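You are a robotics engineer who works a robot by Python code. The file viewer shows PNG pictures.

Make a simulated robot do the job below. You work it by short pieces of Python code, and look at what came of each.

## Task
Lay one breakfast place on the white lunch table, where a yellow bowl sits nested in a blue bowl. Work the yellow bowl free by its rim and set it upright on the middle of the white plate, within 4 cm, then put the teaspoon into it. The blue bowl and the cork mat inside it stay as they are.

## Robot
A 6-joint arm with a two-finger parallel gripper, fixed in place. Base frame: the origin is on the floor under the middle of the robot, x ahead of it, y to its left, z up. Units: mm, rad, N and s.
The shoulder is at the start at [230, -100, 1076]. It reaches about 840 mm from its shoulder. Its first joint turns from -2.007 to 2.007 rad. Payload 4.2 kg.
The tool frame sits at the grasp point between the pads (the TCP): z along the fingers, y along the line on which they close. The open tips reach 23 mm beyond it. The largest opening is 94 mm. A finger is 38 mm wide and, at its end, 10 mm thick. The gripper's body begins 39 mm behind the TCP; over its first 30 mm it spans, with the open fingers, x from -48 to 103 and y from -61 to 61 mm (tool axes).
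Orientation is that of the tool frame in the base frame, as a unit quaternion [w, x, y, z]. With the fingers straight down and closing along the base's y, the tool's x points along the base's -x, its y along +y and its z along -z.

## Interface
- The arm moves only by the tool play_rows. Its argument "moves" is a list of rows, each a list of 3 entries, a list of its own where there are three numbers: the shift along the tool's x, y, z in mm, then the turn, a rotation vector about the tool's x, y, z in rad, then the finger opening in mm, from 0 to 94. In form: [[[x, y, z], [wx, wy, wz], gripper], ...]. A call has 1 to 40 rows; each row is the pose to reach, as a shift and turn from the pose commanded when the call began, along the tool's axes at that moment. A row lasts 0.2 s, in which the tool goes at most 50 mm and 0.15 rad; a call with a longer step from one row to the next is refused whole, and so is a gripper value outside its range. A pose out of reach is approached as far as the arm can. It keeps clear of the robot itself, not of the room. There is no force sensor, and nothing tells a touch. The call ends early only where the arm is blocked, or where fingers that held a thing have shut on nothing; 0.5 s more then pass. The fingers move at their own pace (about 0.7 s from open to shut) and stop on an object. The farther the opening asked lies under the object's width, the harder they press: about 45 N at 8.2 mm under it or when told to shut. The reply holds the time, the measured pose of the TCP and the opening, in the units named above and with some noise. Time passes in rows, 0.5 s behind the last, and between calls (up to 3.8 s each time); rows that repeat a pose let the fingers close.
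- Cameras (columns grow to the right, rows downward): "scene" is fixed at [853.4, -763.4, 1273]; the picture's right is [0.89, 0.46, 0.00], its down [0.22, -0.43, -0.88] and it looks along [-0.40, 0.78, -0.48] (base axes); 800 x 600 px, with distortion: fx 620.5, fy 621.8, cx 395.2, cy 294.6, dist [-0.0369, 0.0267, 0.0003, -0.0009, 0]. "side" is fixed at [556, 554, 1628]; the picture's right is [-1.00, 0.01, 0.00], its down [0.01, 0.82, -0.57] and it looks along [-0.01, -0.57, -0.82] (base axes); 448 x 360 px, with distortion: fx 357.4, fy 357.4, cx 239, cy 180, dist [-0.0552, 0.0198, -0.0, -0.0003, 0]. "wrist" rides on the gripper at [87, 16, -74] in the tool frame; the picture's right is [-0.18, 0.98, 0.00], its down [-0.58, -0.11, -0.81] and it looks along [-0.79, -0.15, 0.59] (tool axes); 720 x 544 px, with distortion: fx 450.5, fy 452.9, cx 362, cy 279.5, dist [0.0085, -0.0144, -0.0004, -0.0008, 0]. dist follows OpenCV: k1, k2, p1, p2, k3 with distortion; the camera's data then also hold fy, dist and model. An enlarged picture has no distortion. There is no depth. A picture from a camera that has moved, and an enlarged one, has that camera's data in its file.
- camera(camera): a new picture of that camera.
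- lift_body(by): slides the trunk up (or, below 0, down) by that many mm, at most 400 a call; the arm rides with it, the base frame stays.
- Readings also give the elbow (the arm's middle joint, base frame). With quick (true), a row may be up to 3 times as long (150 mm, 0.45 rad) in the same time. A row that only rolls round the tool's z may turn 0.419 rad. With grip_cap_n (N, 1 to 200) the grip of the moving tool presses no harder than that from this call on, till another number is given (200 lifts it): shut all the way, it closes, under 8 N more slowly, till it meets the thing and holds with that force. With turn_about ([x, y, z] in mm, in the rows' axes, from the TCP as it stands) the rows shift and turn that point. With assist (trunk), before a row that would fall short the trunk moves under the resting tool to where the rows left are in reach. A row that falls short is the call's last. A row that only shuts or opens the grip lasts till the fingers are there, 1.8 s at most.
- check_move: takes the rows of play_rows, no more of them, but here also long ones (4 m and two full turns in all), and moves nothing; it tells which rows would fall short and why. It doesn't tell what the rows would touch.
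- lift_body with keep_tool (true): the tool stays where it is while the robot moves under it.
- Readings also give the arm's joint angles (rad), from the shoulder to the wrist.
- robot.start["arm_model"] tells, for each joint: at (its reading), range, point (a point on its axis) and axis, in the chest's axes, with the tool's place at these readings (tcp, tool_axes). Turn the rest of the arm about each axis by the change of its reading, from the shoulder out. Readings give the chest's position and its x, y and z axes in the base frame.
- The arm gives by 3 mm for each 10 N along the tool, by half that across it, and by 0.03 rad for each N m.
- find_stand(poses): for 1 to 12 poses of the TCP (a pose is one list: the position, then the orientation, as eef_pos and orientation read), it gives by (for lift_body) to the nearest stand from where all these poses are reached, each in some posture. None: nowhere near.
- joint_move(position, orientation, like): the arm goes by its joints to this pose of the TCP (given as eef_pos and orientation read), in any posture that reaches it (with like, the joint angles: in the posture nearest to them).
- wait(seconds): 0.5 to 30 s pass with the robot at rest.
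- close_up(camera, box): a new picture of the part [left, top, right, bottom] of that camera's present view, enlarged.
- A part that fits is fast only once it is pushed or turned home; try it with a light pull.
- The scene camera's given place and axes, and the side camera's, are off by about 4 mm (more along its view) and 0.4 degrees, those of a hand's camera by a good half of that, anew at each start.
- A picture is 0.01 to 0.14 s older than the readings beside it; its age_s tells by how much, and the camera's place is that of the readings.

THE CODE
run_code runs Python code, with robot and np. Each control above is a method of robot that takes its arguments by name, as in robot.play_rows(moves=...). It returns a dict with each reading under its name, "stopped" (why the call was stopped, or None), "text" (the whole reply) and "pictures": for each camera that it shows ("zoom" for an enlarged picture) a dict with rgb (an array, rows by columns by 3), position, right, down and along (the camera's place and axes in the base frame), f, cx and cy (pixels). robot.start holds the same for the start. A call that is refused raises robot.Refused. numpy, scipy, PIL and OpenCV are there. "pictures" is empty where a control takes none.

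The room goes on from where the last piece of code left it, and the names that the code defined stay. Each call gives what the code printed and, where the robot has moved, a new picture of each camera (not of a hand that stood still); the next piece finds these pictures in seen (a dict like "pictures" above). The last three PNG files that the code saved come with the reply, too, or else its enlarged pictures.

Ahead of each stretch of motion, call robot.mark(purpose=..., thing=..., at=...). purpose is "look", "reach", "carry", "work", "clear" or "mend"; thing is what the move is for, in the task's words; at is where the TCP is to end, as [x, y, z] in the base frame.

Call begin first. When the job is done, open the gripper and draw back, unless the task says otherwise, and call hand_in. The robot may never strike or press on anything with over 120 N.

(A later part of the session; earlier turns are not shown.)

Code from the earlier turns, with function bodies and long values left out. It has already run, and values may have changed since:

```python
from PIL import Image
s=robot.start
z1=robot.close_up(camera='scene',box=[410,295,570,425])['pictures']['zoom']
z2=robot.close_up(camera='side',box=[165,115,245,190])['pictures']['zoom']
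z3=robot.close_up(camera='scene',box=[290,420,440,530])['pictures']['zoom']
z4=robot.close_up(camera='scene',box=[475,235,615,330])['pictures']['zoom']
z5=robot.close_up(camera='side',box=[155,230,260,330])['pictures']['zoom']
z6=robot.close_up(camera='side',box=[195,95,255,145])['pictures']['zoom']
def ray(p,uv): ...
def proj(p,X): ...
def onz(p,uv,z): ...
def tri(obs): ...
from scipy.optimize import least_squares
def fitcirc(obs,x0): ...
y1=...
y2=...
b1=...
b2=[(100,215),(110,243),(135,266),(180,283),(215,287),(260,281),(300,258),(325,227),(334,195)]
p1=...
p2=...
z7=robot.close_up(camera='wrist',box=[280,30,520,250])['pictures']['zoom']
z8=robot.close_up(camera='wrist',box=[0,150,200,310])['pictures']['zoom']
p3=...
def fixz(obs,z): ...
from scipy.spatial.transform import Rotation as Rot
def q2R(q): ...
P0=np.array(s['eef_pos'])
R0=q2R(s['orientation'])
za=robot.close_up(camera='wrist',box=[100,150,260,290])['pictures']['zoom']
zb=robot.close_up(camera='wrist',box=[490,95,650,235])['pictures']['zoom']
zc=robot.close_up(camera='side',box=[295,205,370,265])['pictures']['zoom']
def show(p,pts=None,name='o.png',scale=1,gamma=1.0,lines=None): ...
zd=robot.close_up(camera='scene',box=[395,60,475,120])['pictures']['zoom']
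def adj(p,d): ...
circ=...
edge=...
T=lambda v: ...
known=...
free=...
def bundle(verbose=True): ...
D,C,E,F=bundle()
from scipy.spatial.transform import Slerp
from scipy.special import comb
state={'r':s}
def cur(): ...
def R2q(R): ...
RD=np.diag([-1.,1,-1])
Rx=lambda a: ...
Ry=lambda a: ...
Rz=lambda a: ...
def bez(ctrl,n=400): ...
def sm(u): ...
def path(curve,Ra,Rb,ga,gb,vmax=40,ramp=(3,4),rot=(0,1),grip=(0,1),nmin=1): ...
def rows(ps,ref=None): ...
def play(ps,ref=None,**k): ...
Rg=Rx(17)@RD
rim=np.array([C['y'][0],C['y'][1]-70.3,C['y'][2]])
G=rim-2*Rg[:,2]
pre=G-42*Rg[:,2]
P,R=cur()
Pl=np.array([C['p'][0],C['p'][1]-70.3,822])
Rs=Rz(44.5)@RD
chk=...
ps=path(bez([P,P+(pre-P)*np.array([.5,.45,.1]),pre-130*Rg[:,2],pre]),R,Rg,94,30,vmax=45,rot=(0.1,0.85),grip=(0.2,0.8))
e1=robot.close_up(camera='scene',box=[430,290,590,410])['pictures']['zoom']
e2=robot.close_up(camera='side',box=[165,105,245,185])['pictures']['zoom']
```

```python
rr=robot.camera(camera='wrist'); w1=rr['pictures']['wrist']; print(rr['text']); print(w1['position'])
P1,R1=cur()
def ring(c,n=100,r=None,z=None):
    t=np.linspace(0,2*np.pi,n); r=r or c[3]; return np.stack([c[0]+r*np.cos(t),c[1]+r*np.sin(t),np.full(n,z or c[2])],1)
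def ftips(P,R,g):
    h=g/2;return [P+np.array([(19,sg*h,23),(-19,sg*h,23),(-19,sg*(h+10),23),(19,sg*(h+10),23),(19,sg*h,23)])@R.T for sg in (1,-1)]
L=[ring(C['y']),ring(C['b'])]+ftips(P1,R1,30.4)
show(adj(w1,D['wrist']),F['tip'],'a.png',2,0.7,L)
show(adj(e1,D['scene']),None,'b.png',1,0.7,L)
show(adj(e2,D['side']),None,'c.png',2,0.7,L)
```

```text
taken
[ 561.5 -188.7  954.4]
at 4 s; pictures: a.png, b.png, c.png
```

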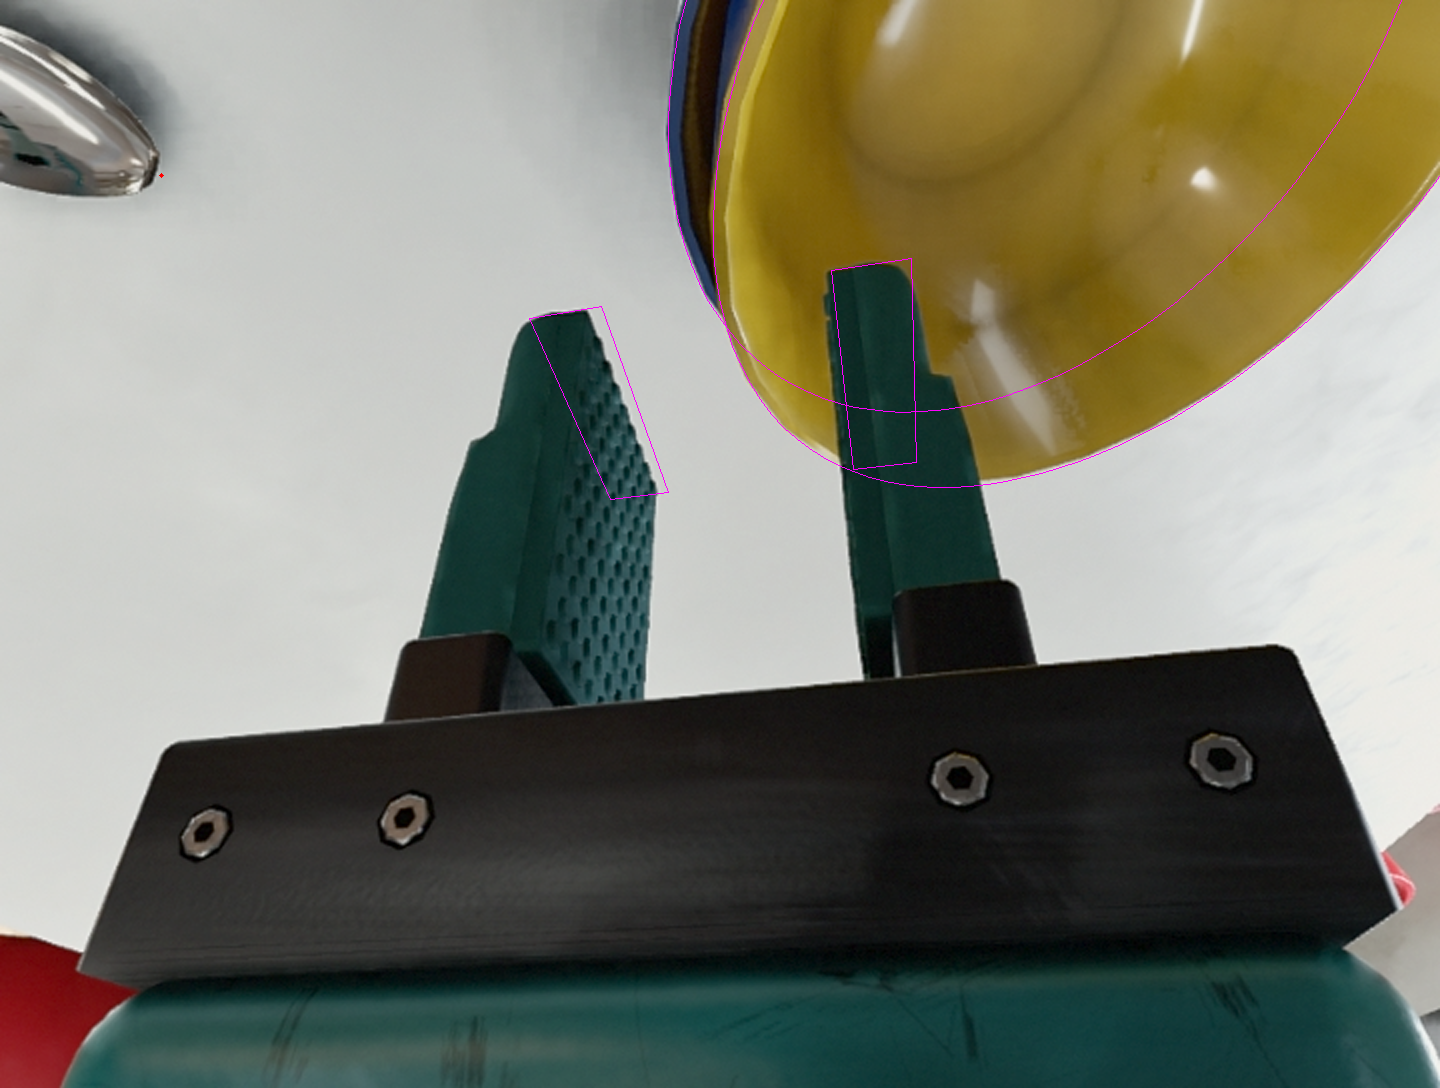

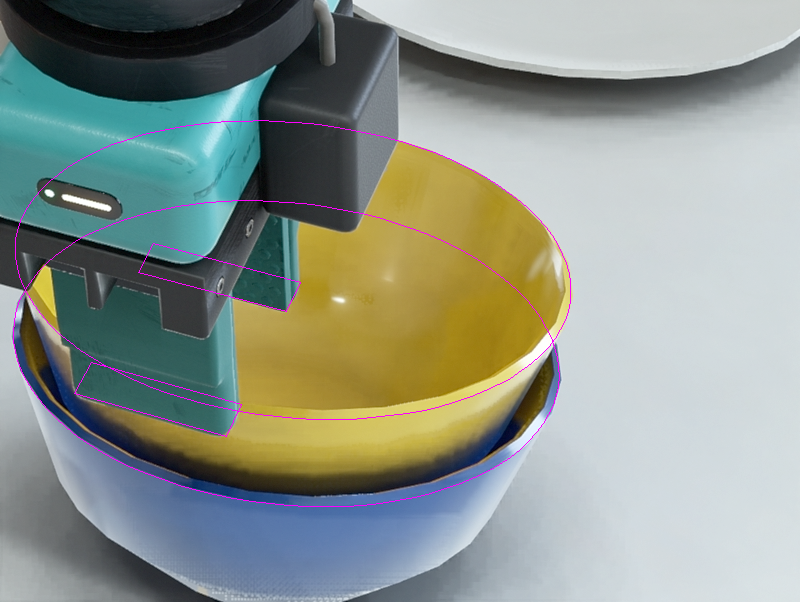

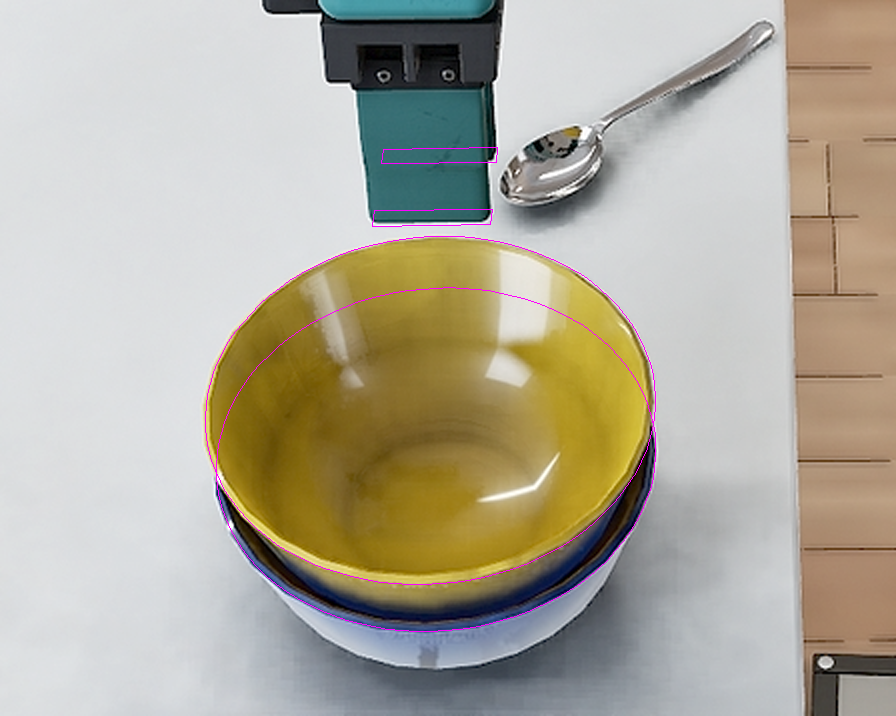

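```python
mv=[[[0,0,d],[0,0,0],30] for d in (6,18,30,38,42)]+[[[0,0,42],[0,0,0],0]]*2
r=robot.play_rows(moves=mv); state['r']=r; print(r['text'],r['stopped'])
e3=robot.close_up(camera='scene',box=[410,305,570,425])['pictures']['zoom']
e4=robot.close_up(camera='side',box=[165,105,245,185])['pictures']['zoom']
```

```text
time: 5.8
eef_pos: [650.2, -170.3, 841.4]
orientation: [0.001, -0.003, 0.989, 0.151]
width: 8.3
joint angles: [0.339, 0.852, 0.0, 1.902, -0.321, 0.468, -0.209]
elbow: [502.3, -197.4, 1277.9]
joints allow a turn about the tool's z of: [3.142, -2.793]
trunk travel left (down, up): [-671.0, 319.0]
chest position: [229.7, 1.2, 1076.8]
chest axes: [[1.0, 0.0001, 0.0], [-0.0001, 1.0, 0.0], [0.0, 0.0, 1.0]] None
at 6 s; pictures: scene, wrist, side, 026_zoom.png, 027_zoom.png
```

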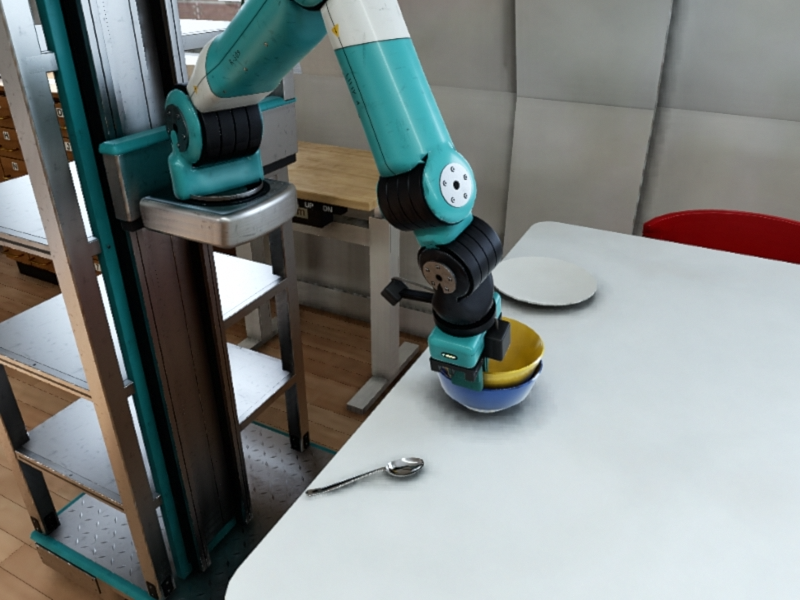

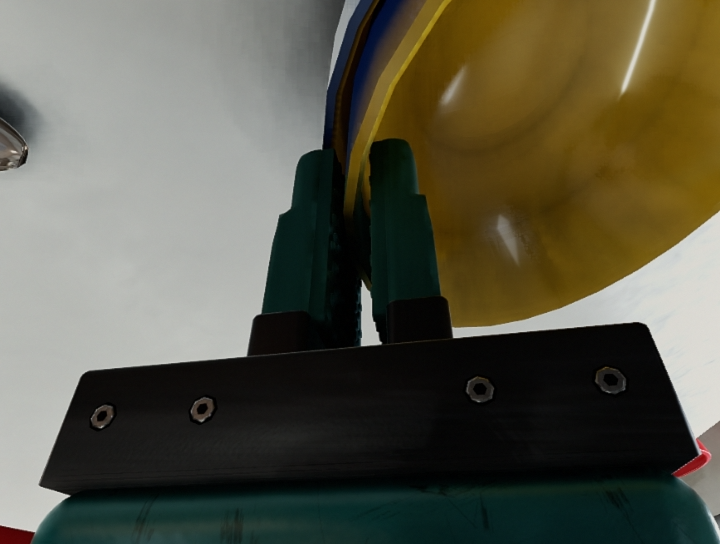

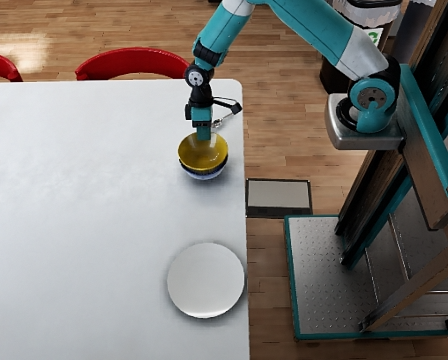

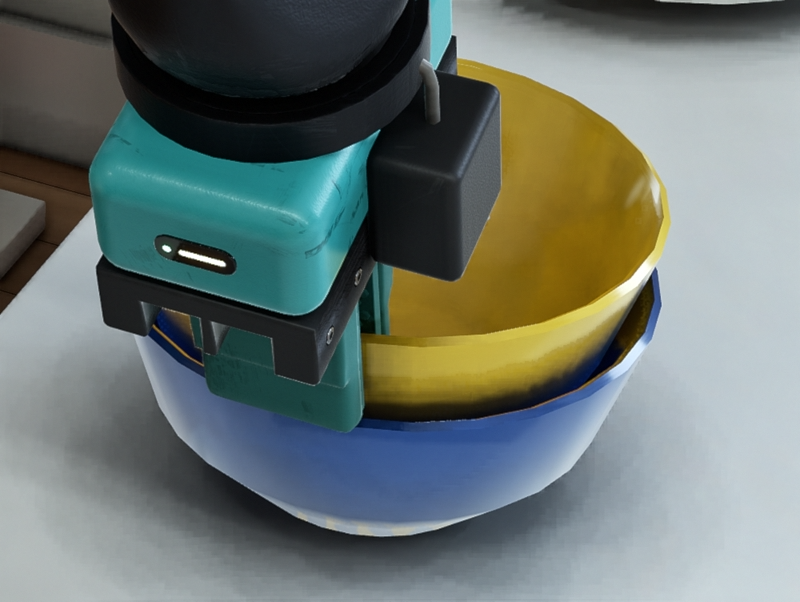

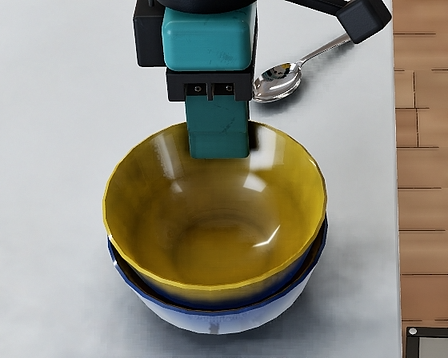

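```python
Pg,Rgm=cur()
robot.mark(purpose='work',thing='yellow bowl',at=(Pg+[0,0,25]).round(1).tolist())
mv=[[(Rg.T@np.array([0,0,d])).tolist(),[0,0,0],0] for d in (2,5,9,14,20,25)]
r=robot.play_rows(moves=mv); state['r']=r; print(r['text'],r['stopped'])
e3=robot.close_up(camera='scene',box=[410,300,570,420])['pictures']['zoom']
e4=robot.close_up(camera='side',box=[165,105,245,185])['pictures']['zoom']
P1,R1=cur()
L=[ring(C['y'],z=C['y'][2]+P1[2]-Pg[2]),ring(C['b'])]
show(adj(e3,D['scene']),None,'b.png',1,0.8,L)
show(adj(e4,D['side']),None,'c.png',2,0.8,L)
```

```text
time: 7.5
eef_pos: [650.4, -170.8, 863.6]
orientation: [0.0, -0.002, 0.989, 0.147]
width: 13.4
joint angles: [0.337, 0.791, 0.0, 1.916, -0.321, 0.513, -0.194]
elbow: [490.1, -188.9, 1297.9]
joints allow a turn about the tool's z of: [3.142, -2.793]
trunk travel left (down, up): [-671.0, 319.0]
chest position: [229.8, 1.1, 1076.7]
chest axes: [[1.0, 0.0, -0.0001], [0.0, 1.0, 0.0001], [0.0001, -0.0001, 1.0]] None
at 8 s; pictures: scene, wrist, side, b.png, c.png
```

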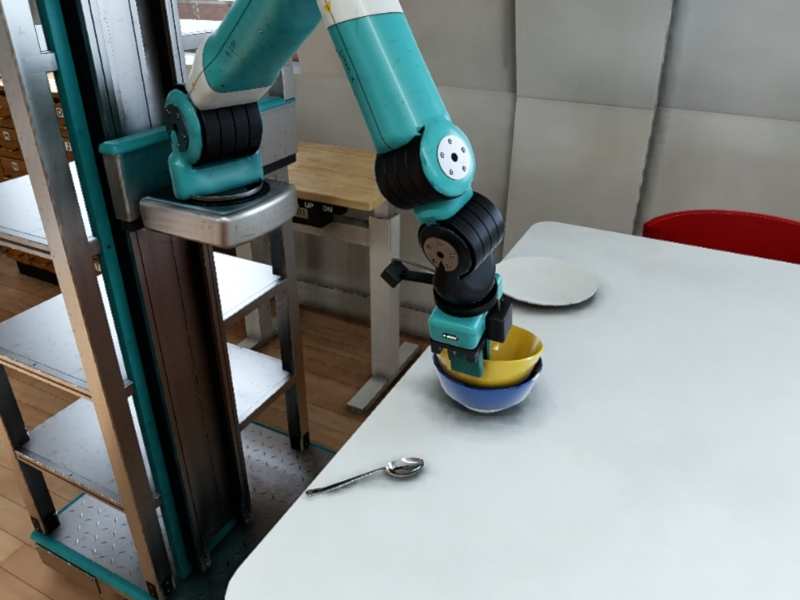

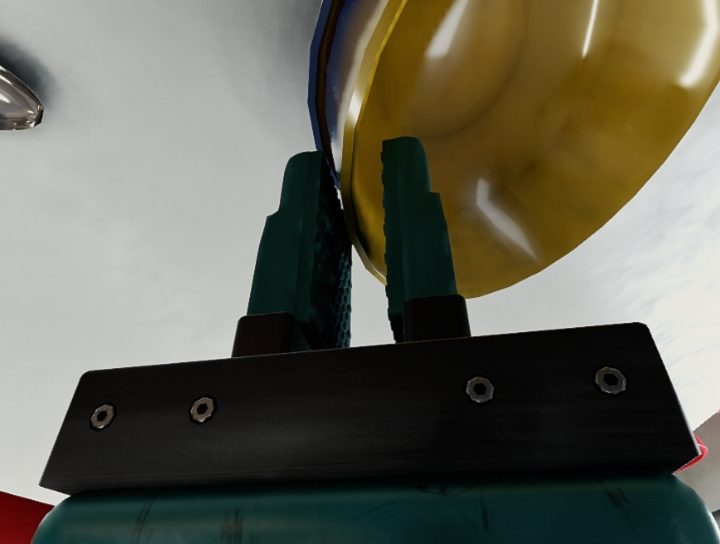

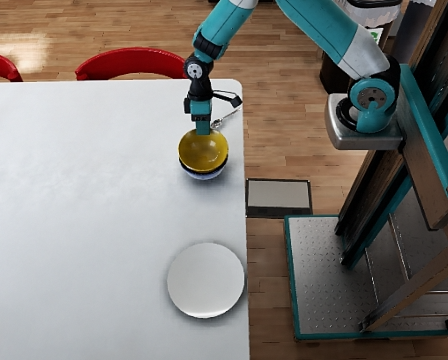

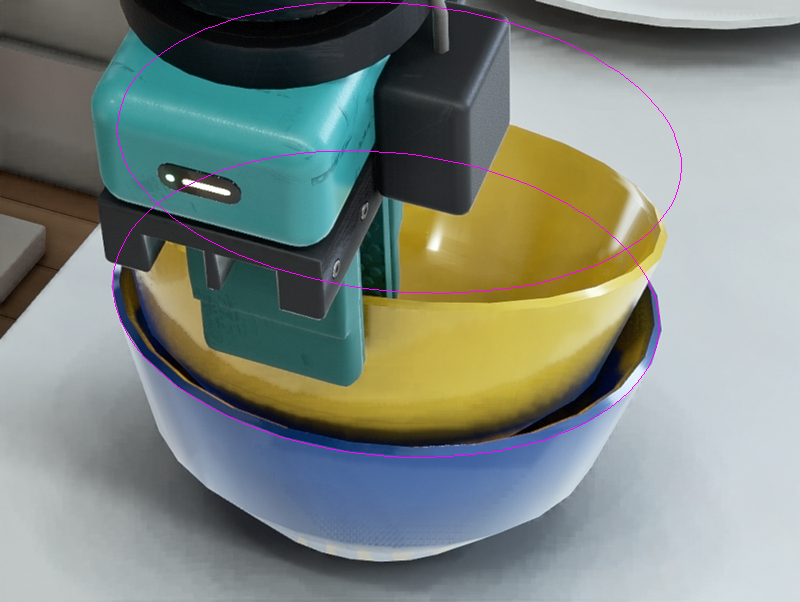

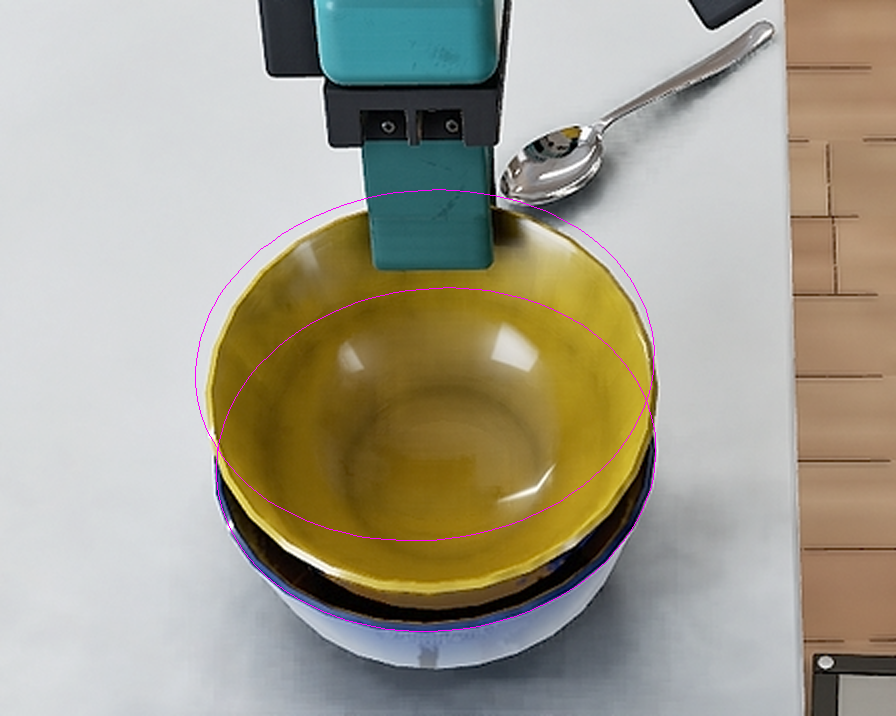

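```python
w2=robot.camera(camera='wrist')['pictures']['wrist']
f1=robot.close_up(camera='wrist',box=[250,100,490,320])['pictures']['zoom']
show(f1,None,'a.png',1.5,0.5)
show(w2,None,'b.png',2,0.7)
f2=robot.close_up(camera='side',box=[170,120,238,184])['pictures']['zoom']
show(f2,None,'c.png',2,0.7)
```

```text
at 8 s; pictures: a.png, b.png, c.png
```

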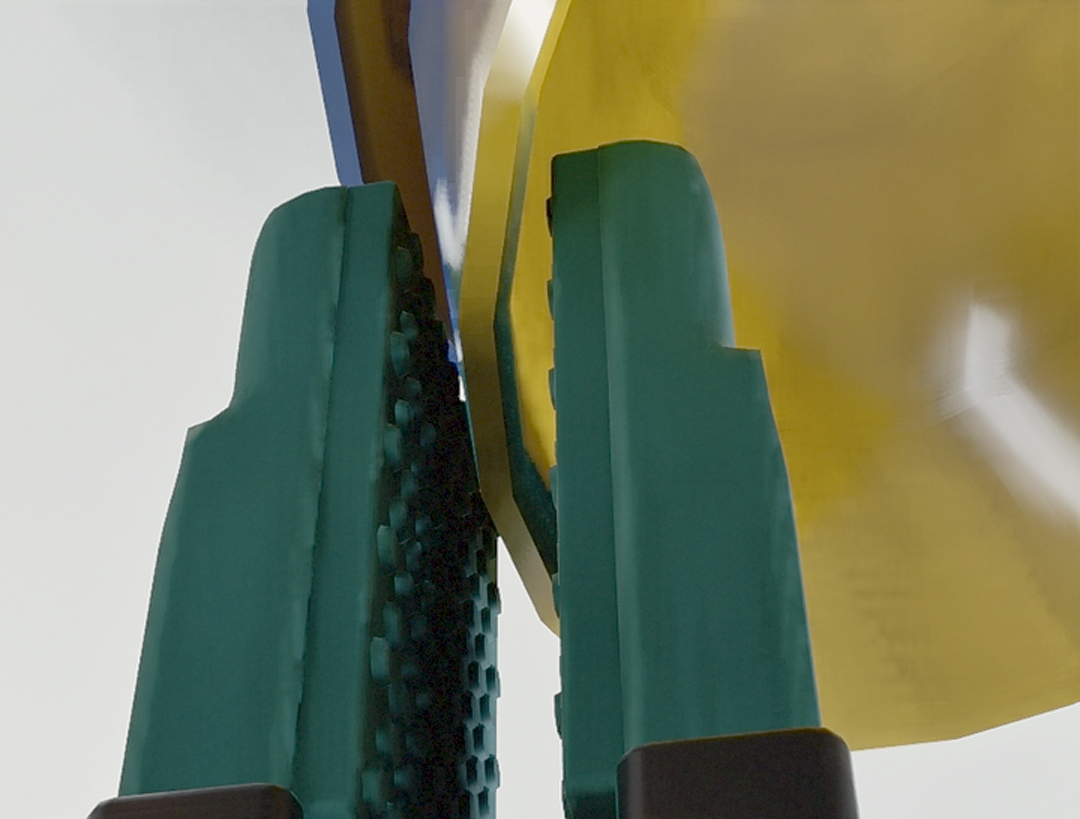

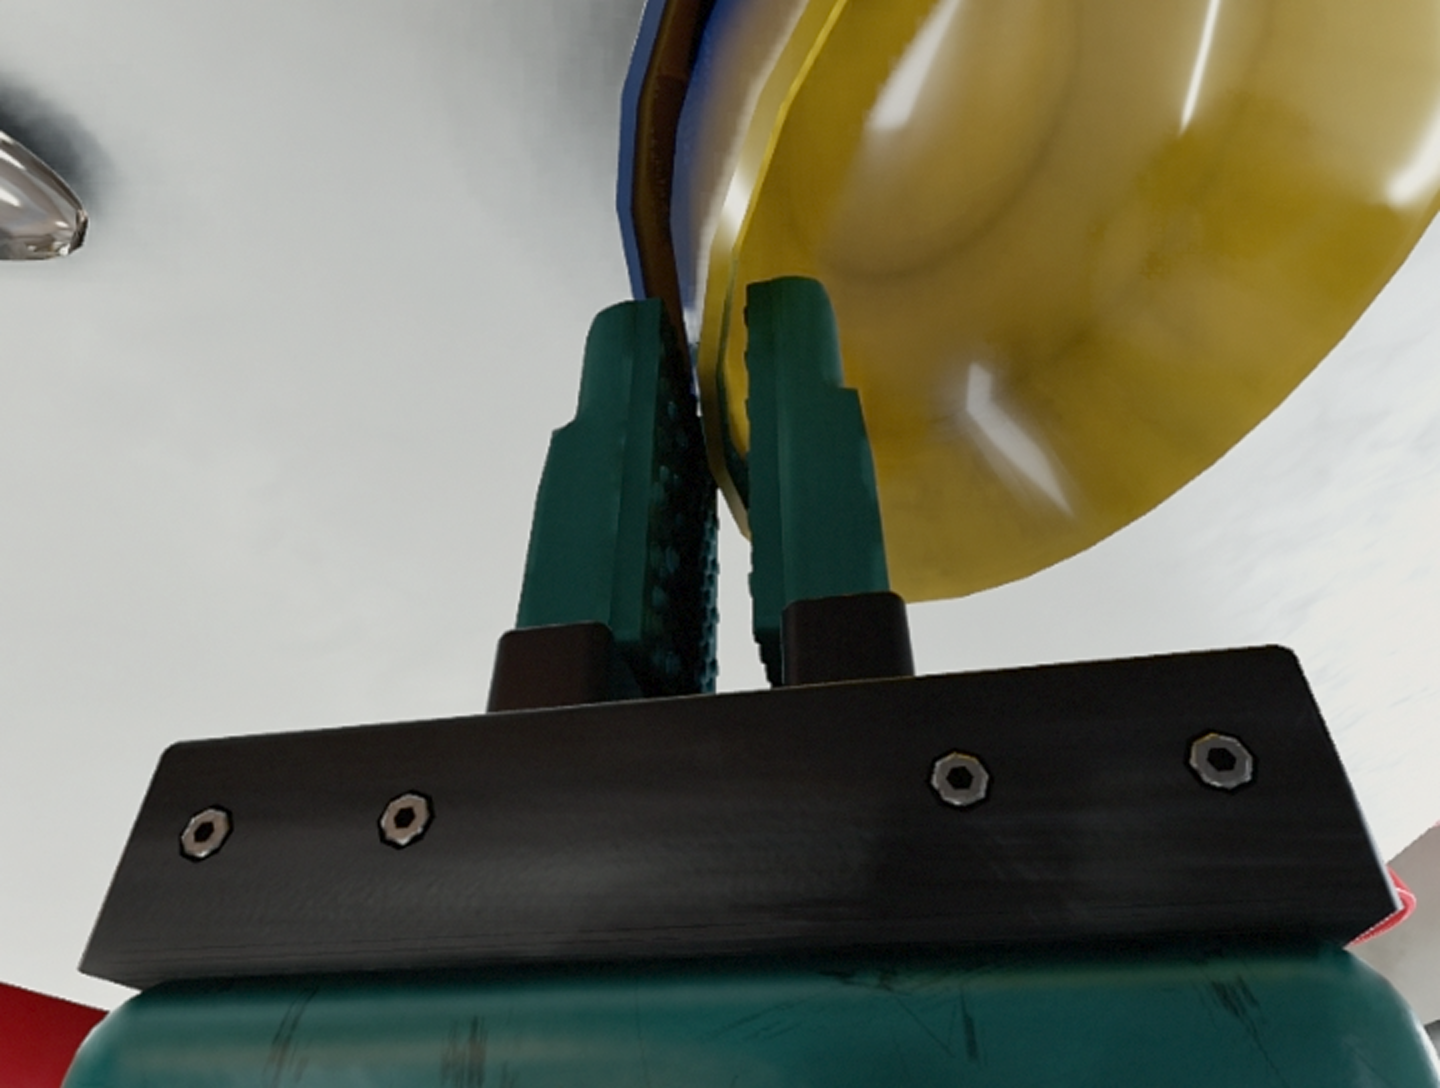

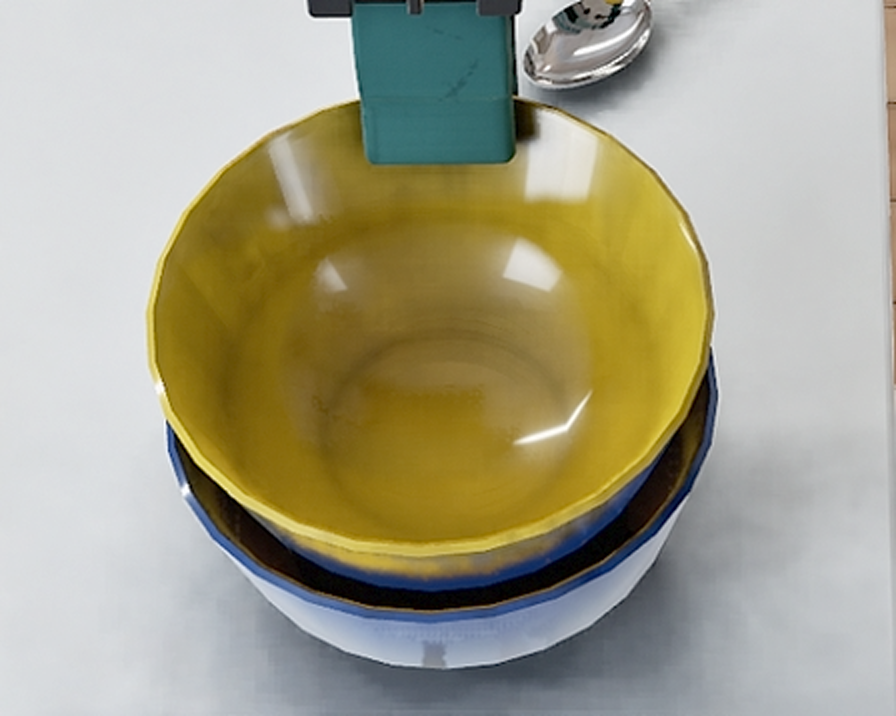

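```python
def fitpose(obs,x0,Rr=71.8):
    def res(x):
        n=Rot.from_rotvec([x[3],x[4],0]).apply([0,0,1]);o=[]
        for cam,p,uv in obs:
            q=adj(p,D[cam]); r=ray(q,uv); t=((x[:3]-q['position'])@n)/(r@n)
            P=q['position']+r*t[:,None]; o+=list(np.linalg.norm(P-x[:3],axis=1)-Rr)
        return np.array(o)
    r=least_squares(res,list(x0)+[0,0]); print('c',r.x[:3].round(1),'tilt deg',np.degrees(r.x[3:]).round(1),'rms',np.sqrt(np.mean(r.fun**2)).round(2)); return r.x
uw=np.array([(808,0),(760,100),(712,230),(700,350),(708,450),(745,535),(905,603),(965,597),(1090,550),(1190,485),(1280,405),(1370,300),(1439,198)])/2
us=np.array([(340,103),(272,132),(205,190),(160,265),(148,330),(160,400),(200,470),(280,530),(350,551),(420,556),(490,549),(560,528),(650,462),(700,380),(715,310),(695,230),(660,175),(605,130),(540,103)])/2
ue=[(512,125),(570,145),(620,175),(655,208),(667,235),(660,260),(630,283),(580,300),(510,311),(440,311),(370,305)]
xb=fitpose([('wrist',w2,uw),('side',f2,us),('scene',e3,ue)],[650,-100,850])
Rb=Rot.from_rotvec([xb[3],xb[4],0]).as_matrix()
P1,R1=cur()
print('rim pt in tool',R1.T@(xb[:3]+Rb@[0,-71.8,0]-P1))
print('foot',xb[:3]+Rb@[0,30,-64.5],xb[:3]+Rb@[0,-30,-64.5],' was z',837.2-64.5)
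print(robot.camera(camera='side').keys())
```

```text
c [ 650.1 -101.4  843.1] tilt deg [-9.5 -1.3] rms 2.07
rim pt in tool [ 0.49336894 -3.81590587  7.87016344]
foot [651.60922759 -82.44390282 774.51771185] [ 651.49328964 -141.61622438  784.44861911]  was z 772.7
dict_keys(['stopped', 'text', 'taken', 'pictures'])
at 8 s; pictures: none, as the robot has not moved
```

```python
fitpose([('wrist',w2,uw),('side',f2,us)],[650,-100,850])
g1=robot.close_up(camera='scene',box=[410,300,570,420]); print(g1['text'],g1.get('taken')); g1=g1['pictures']['zoom']
g2=robot.close_up(camera='side',box=[165,105,245,185])['pictures']['zoom']
w3=robot.camera(camera='wrist')['pictures']['wrist']
print(w3['position'],w2['position'],seen['wrist']['position'],w3['age_s'],w2['age_s'],e3['age_s'],e4['age_s'],f2['age_s'],g1['age_s'],g2['age_s'])
show(adj(g1,D['scene']),None,'a.png',1,0.8,L)
show(adj(g2,D['side']),None,'b.png',2,0.8,L)
show(w3,None,'c.png',1,0.7)
```

```text
c [ 650.8 -101.   843.6] tilt deg [-8.1 -0.3] rms 1.36
4.97 times; it has an f, cx and cy of its own None
[ 562. -176.  939.] [ 562. -176.  939.] [ 561.9 -176.5  938.8] 0.048 0.048 0.032 0.02 0.026 0.031 0.026
at 8 s; pictures: a.png, b.png, c.png
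```

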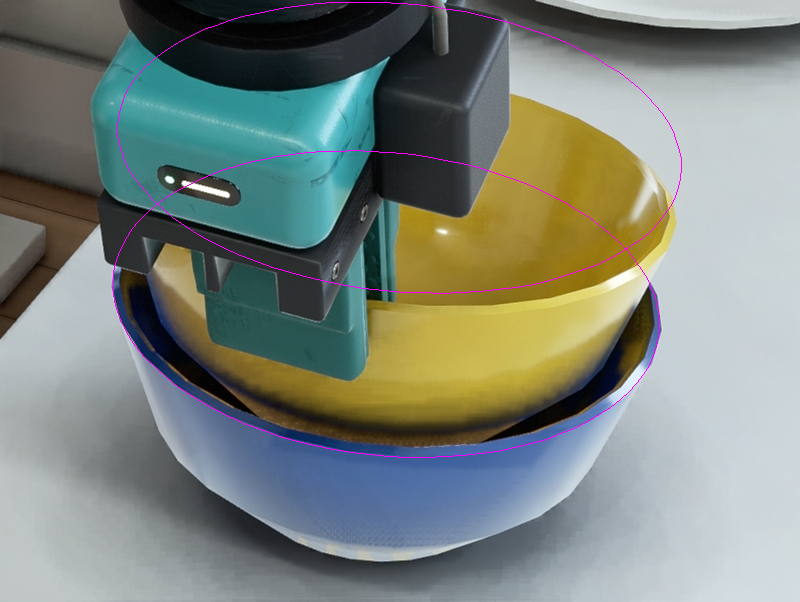

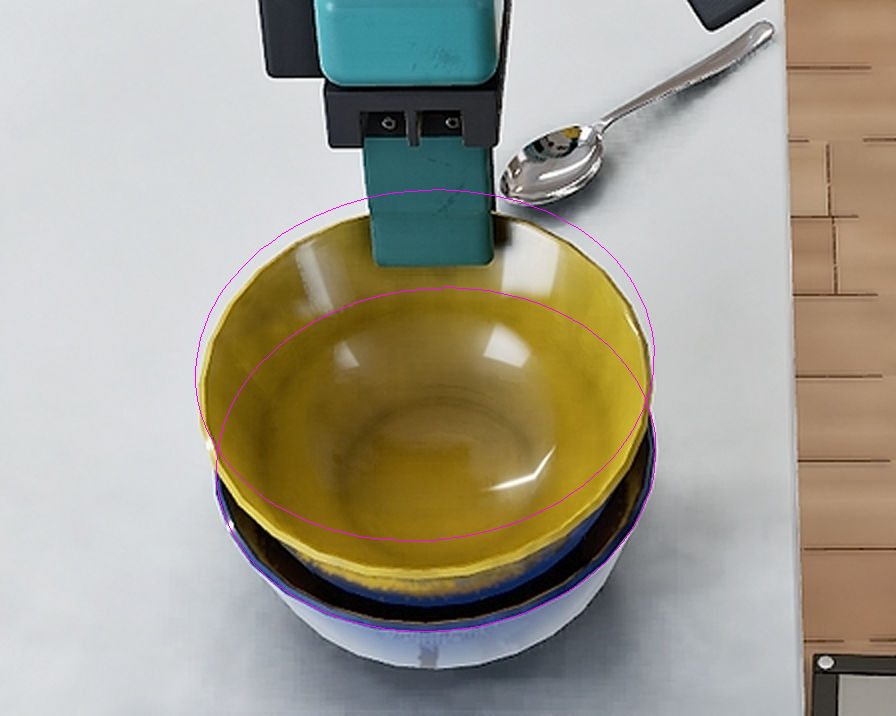

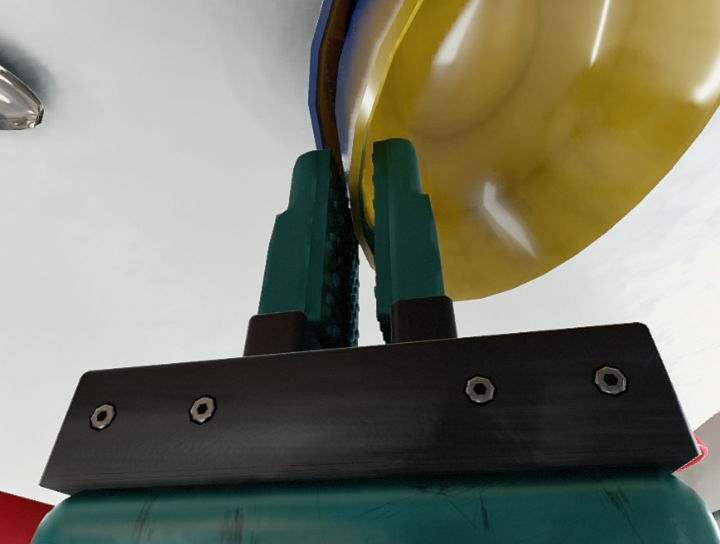

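```python
ims=[]
for i in range(4):
    q=robot.camera(camera='wrist'); p=q['pictures']['wrist']; print(q['text'],p['position'],p['age_s']); ims.append(p['rgb'][:380,200:])
ims+= [w2['rgb'][:380,200:],w3['rgb'][:380,200:]]
im=np.vstack([np.hstack(ims[:3]),np.hstack(ims[3:])])
Image.fromarray(((im/255.)**0.7*255).astype(np.uint8)).save('a.png')
g3=robot.close_up(camera='scene',box=[410,300,570,420])['pictures']['zoom']
show(adj(g3,D['scene']),None,'b.png',1,0.8,L)
```

```text
taken [ 562. -176.  939.] 0.048
taken [ 562. -176.  939.] 0.048
taken [ 562. -176.  939.] 0.048
taken [ 562. -176.  939.] 0.048
at 8 s; pictures: a.png, b.png
```

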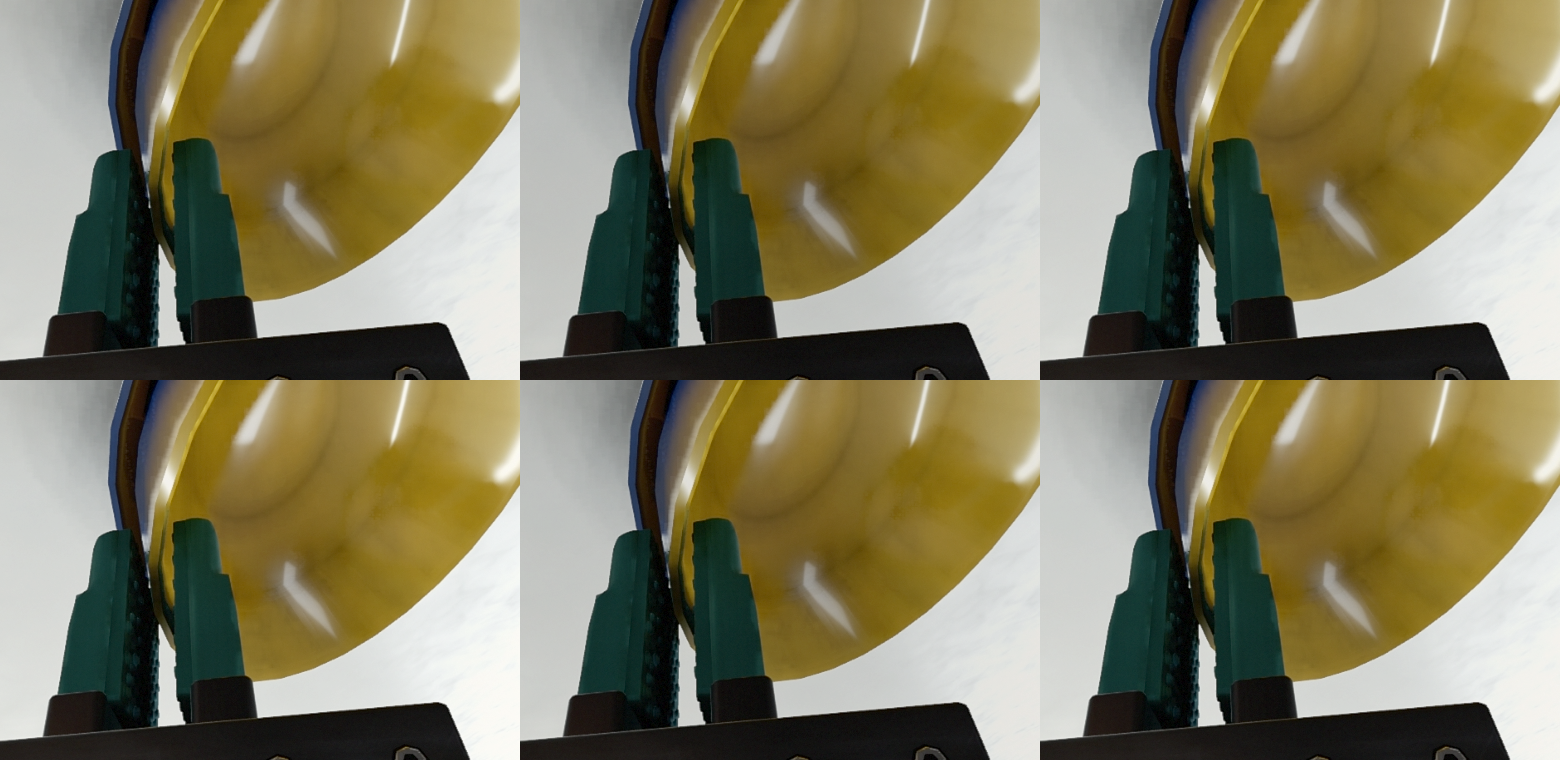

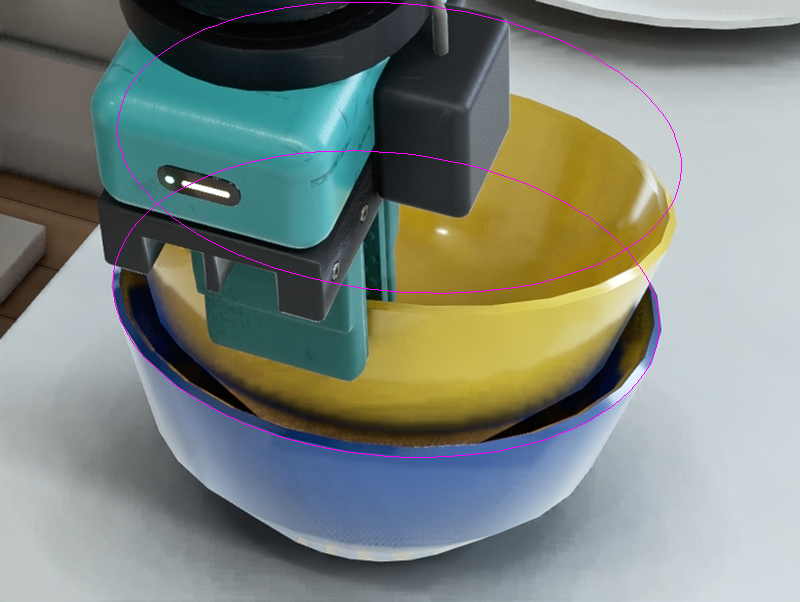

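```python
ug=[(512,94),(570,113),(615,138),(655,175),(677,210),(668,250),(637,278),(585,300),(520,313),(450,316),(375,309)]
xb=fitpose([('wrist',w2,uw),('side',f2,us),('scene',g1,ug)],[650,-100,850])
Rb=Rot.from_rotvec([xb[3],xb[4],0]).as_matrix()
P1=P1+(w2['position']-seen['wrist']['position'])
print('rim pt in tool',R1.T@(xb[:3]+Rb@[0,-71.8,0]-P1))
print('foot',xb[:3]+Rb@[0,30,-64.5],xb[:3]+Rb@[0,-30,-64.5],' was z',837.2-64.5)
def ring3(x,r=71.8,dz=0):
    Rb=Rot.from_rotvec([x[3],x[4],0]).as_matrix(); t=np.linspace(0,2*np.pi,100)
    return x[:3]+np.stack([r*np.cos(t),r*np.sin(t),0*t+dz],1)@Rb.T
show(adj(w2,D['wrist']),None,'a.png',2,0.6,[ring3(xb)]+ftips(P1,R1,9))
show(adj(g1,D['scene']),None,'b.png',1,0.6,[ring3(xb),ring3(xb,30,-64.5)]+ftips(P1,R1,9))
```

```text
c [ 650.2 -100.   844.8] tilt deg [-7.2  0.3] rms 2.2
rim pt in tool [ 0.33379134 -3.80953693  9.26047212]
foot [649.86454395 -78.36593201 777.05001681] [ 649.88115839 -137.89022064  784.59049341]  was z 772.7
at 8 s; pictures: a.png, b.png
```

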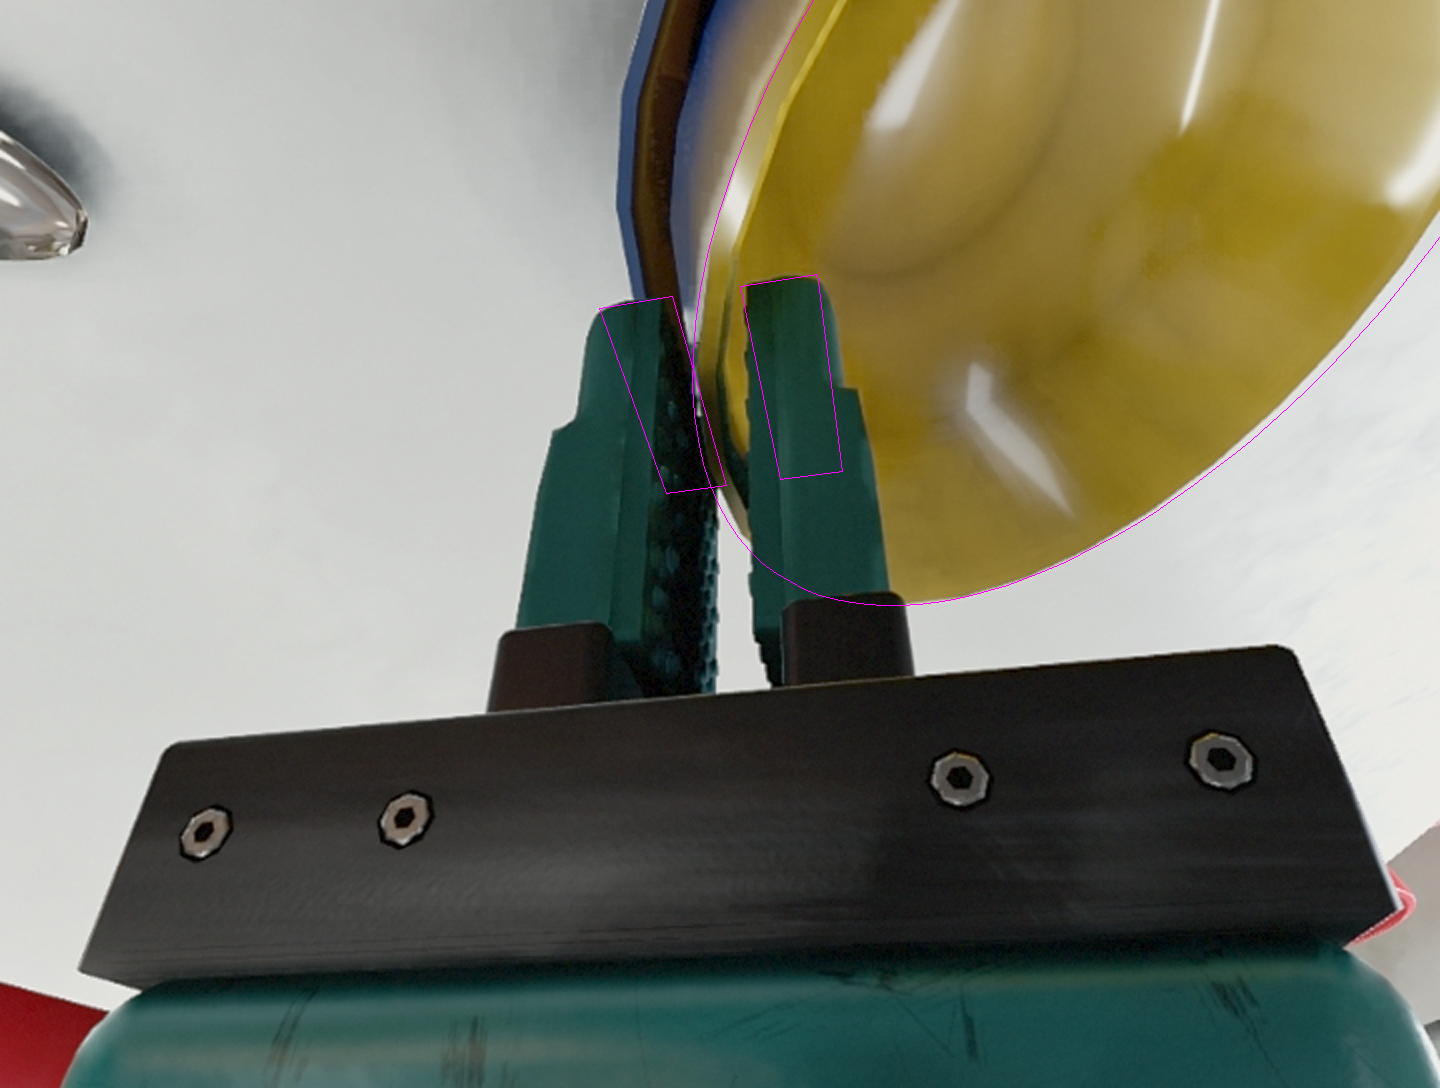

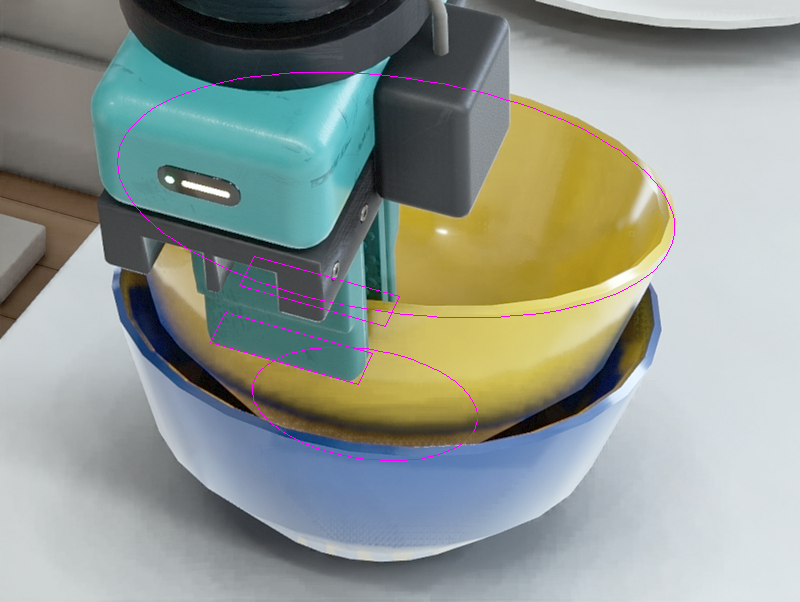

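```python
Pc=np.array([650.0,-170.0,864.5]); ref=(Pc,Rg)
pv=np.array([0,-3.8,9.3]); Q=Pc+Rg@pv
ps=[]
for a,dz in ((1.5,1.5),(4,5.5),(6,10.5),(6.8,15),(6.8,17.3),(6.8,17.3)):
    Rr=Rx(a)@Rg; ps.append((Q-[0,0,dz]-Rr@pv,Rr,0))
Pa,Ra,_=ps[-1]
ps.append((Pa,Ra,22))
G2=Pc+[0,0.3,-25.2]
for u in (.35,.8,1,1):
    ps.append((Pa+(G2-Pa)*u,Rx(6.8*(1-u))@Rg,22))
ps+=[(G2,Rg,0)]
robot.mark(purpose='mend',thing='yellow bowl',at=G2.round(1).tolist())
r=play(ps,ref)
e3=robot.close_up(camera='scene',box=[410,300,570,420])['pictures']['zoom']
e4=robot.close_up(camera='side',box=[165,105,245,185])['pictures']['zoom']
P1,R1=cur()
L=[ring(C['y']),ring(C['b'])]+ftips(P1,R1,r['width'])
show(adj(e3,D['scene']),None,'b.png',1,0.8,L)
show(adj(e4,D['side']),None,'c.png',2,0.8,L)
```

```text
time: 11.0
eef_pos: [650.2, -169.3, 840.9]
orientation: [0.0, -0.003, 0.989, 0.149]
width: 8.1
joint angles: [0.335, 0.85, 0.0, 1.904, -0.318, 0.468, -0.208]
elbow: [501.8, -196.5, 1277.9]
joints allow a turn about the tool's z of: [3.142, -2.793]
trunk travel left (down, up): [-671.0, 319.0]
chest position: [229.7, 1.2, 1076.8]
chest axes: [[1.0, 0.0001, 0.0], [-0.0001, 1.0, 0.0], [0.0, 0.0, 1.0]]
stopped None aim [ 650.  -169.7  839.3]
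at 11 s; pictures: scene, wrist, side, b.png, c.png
```

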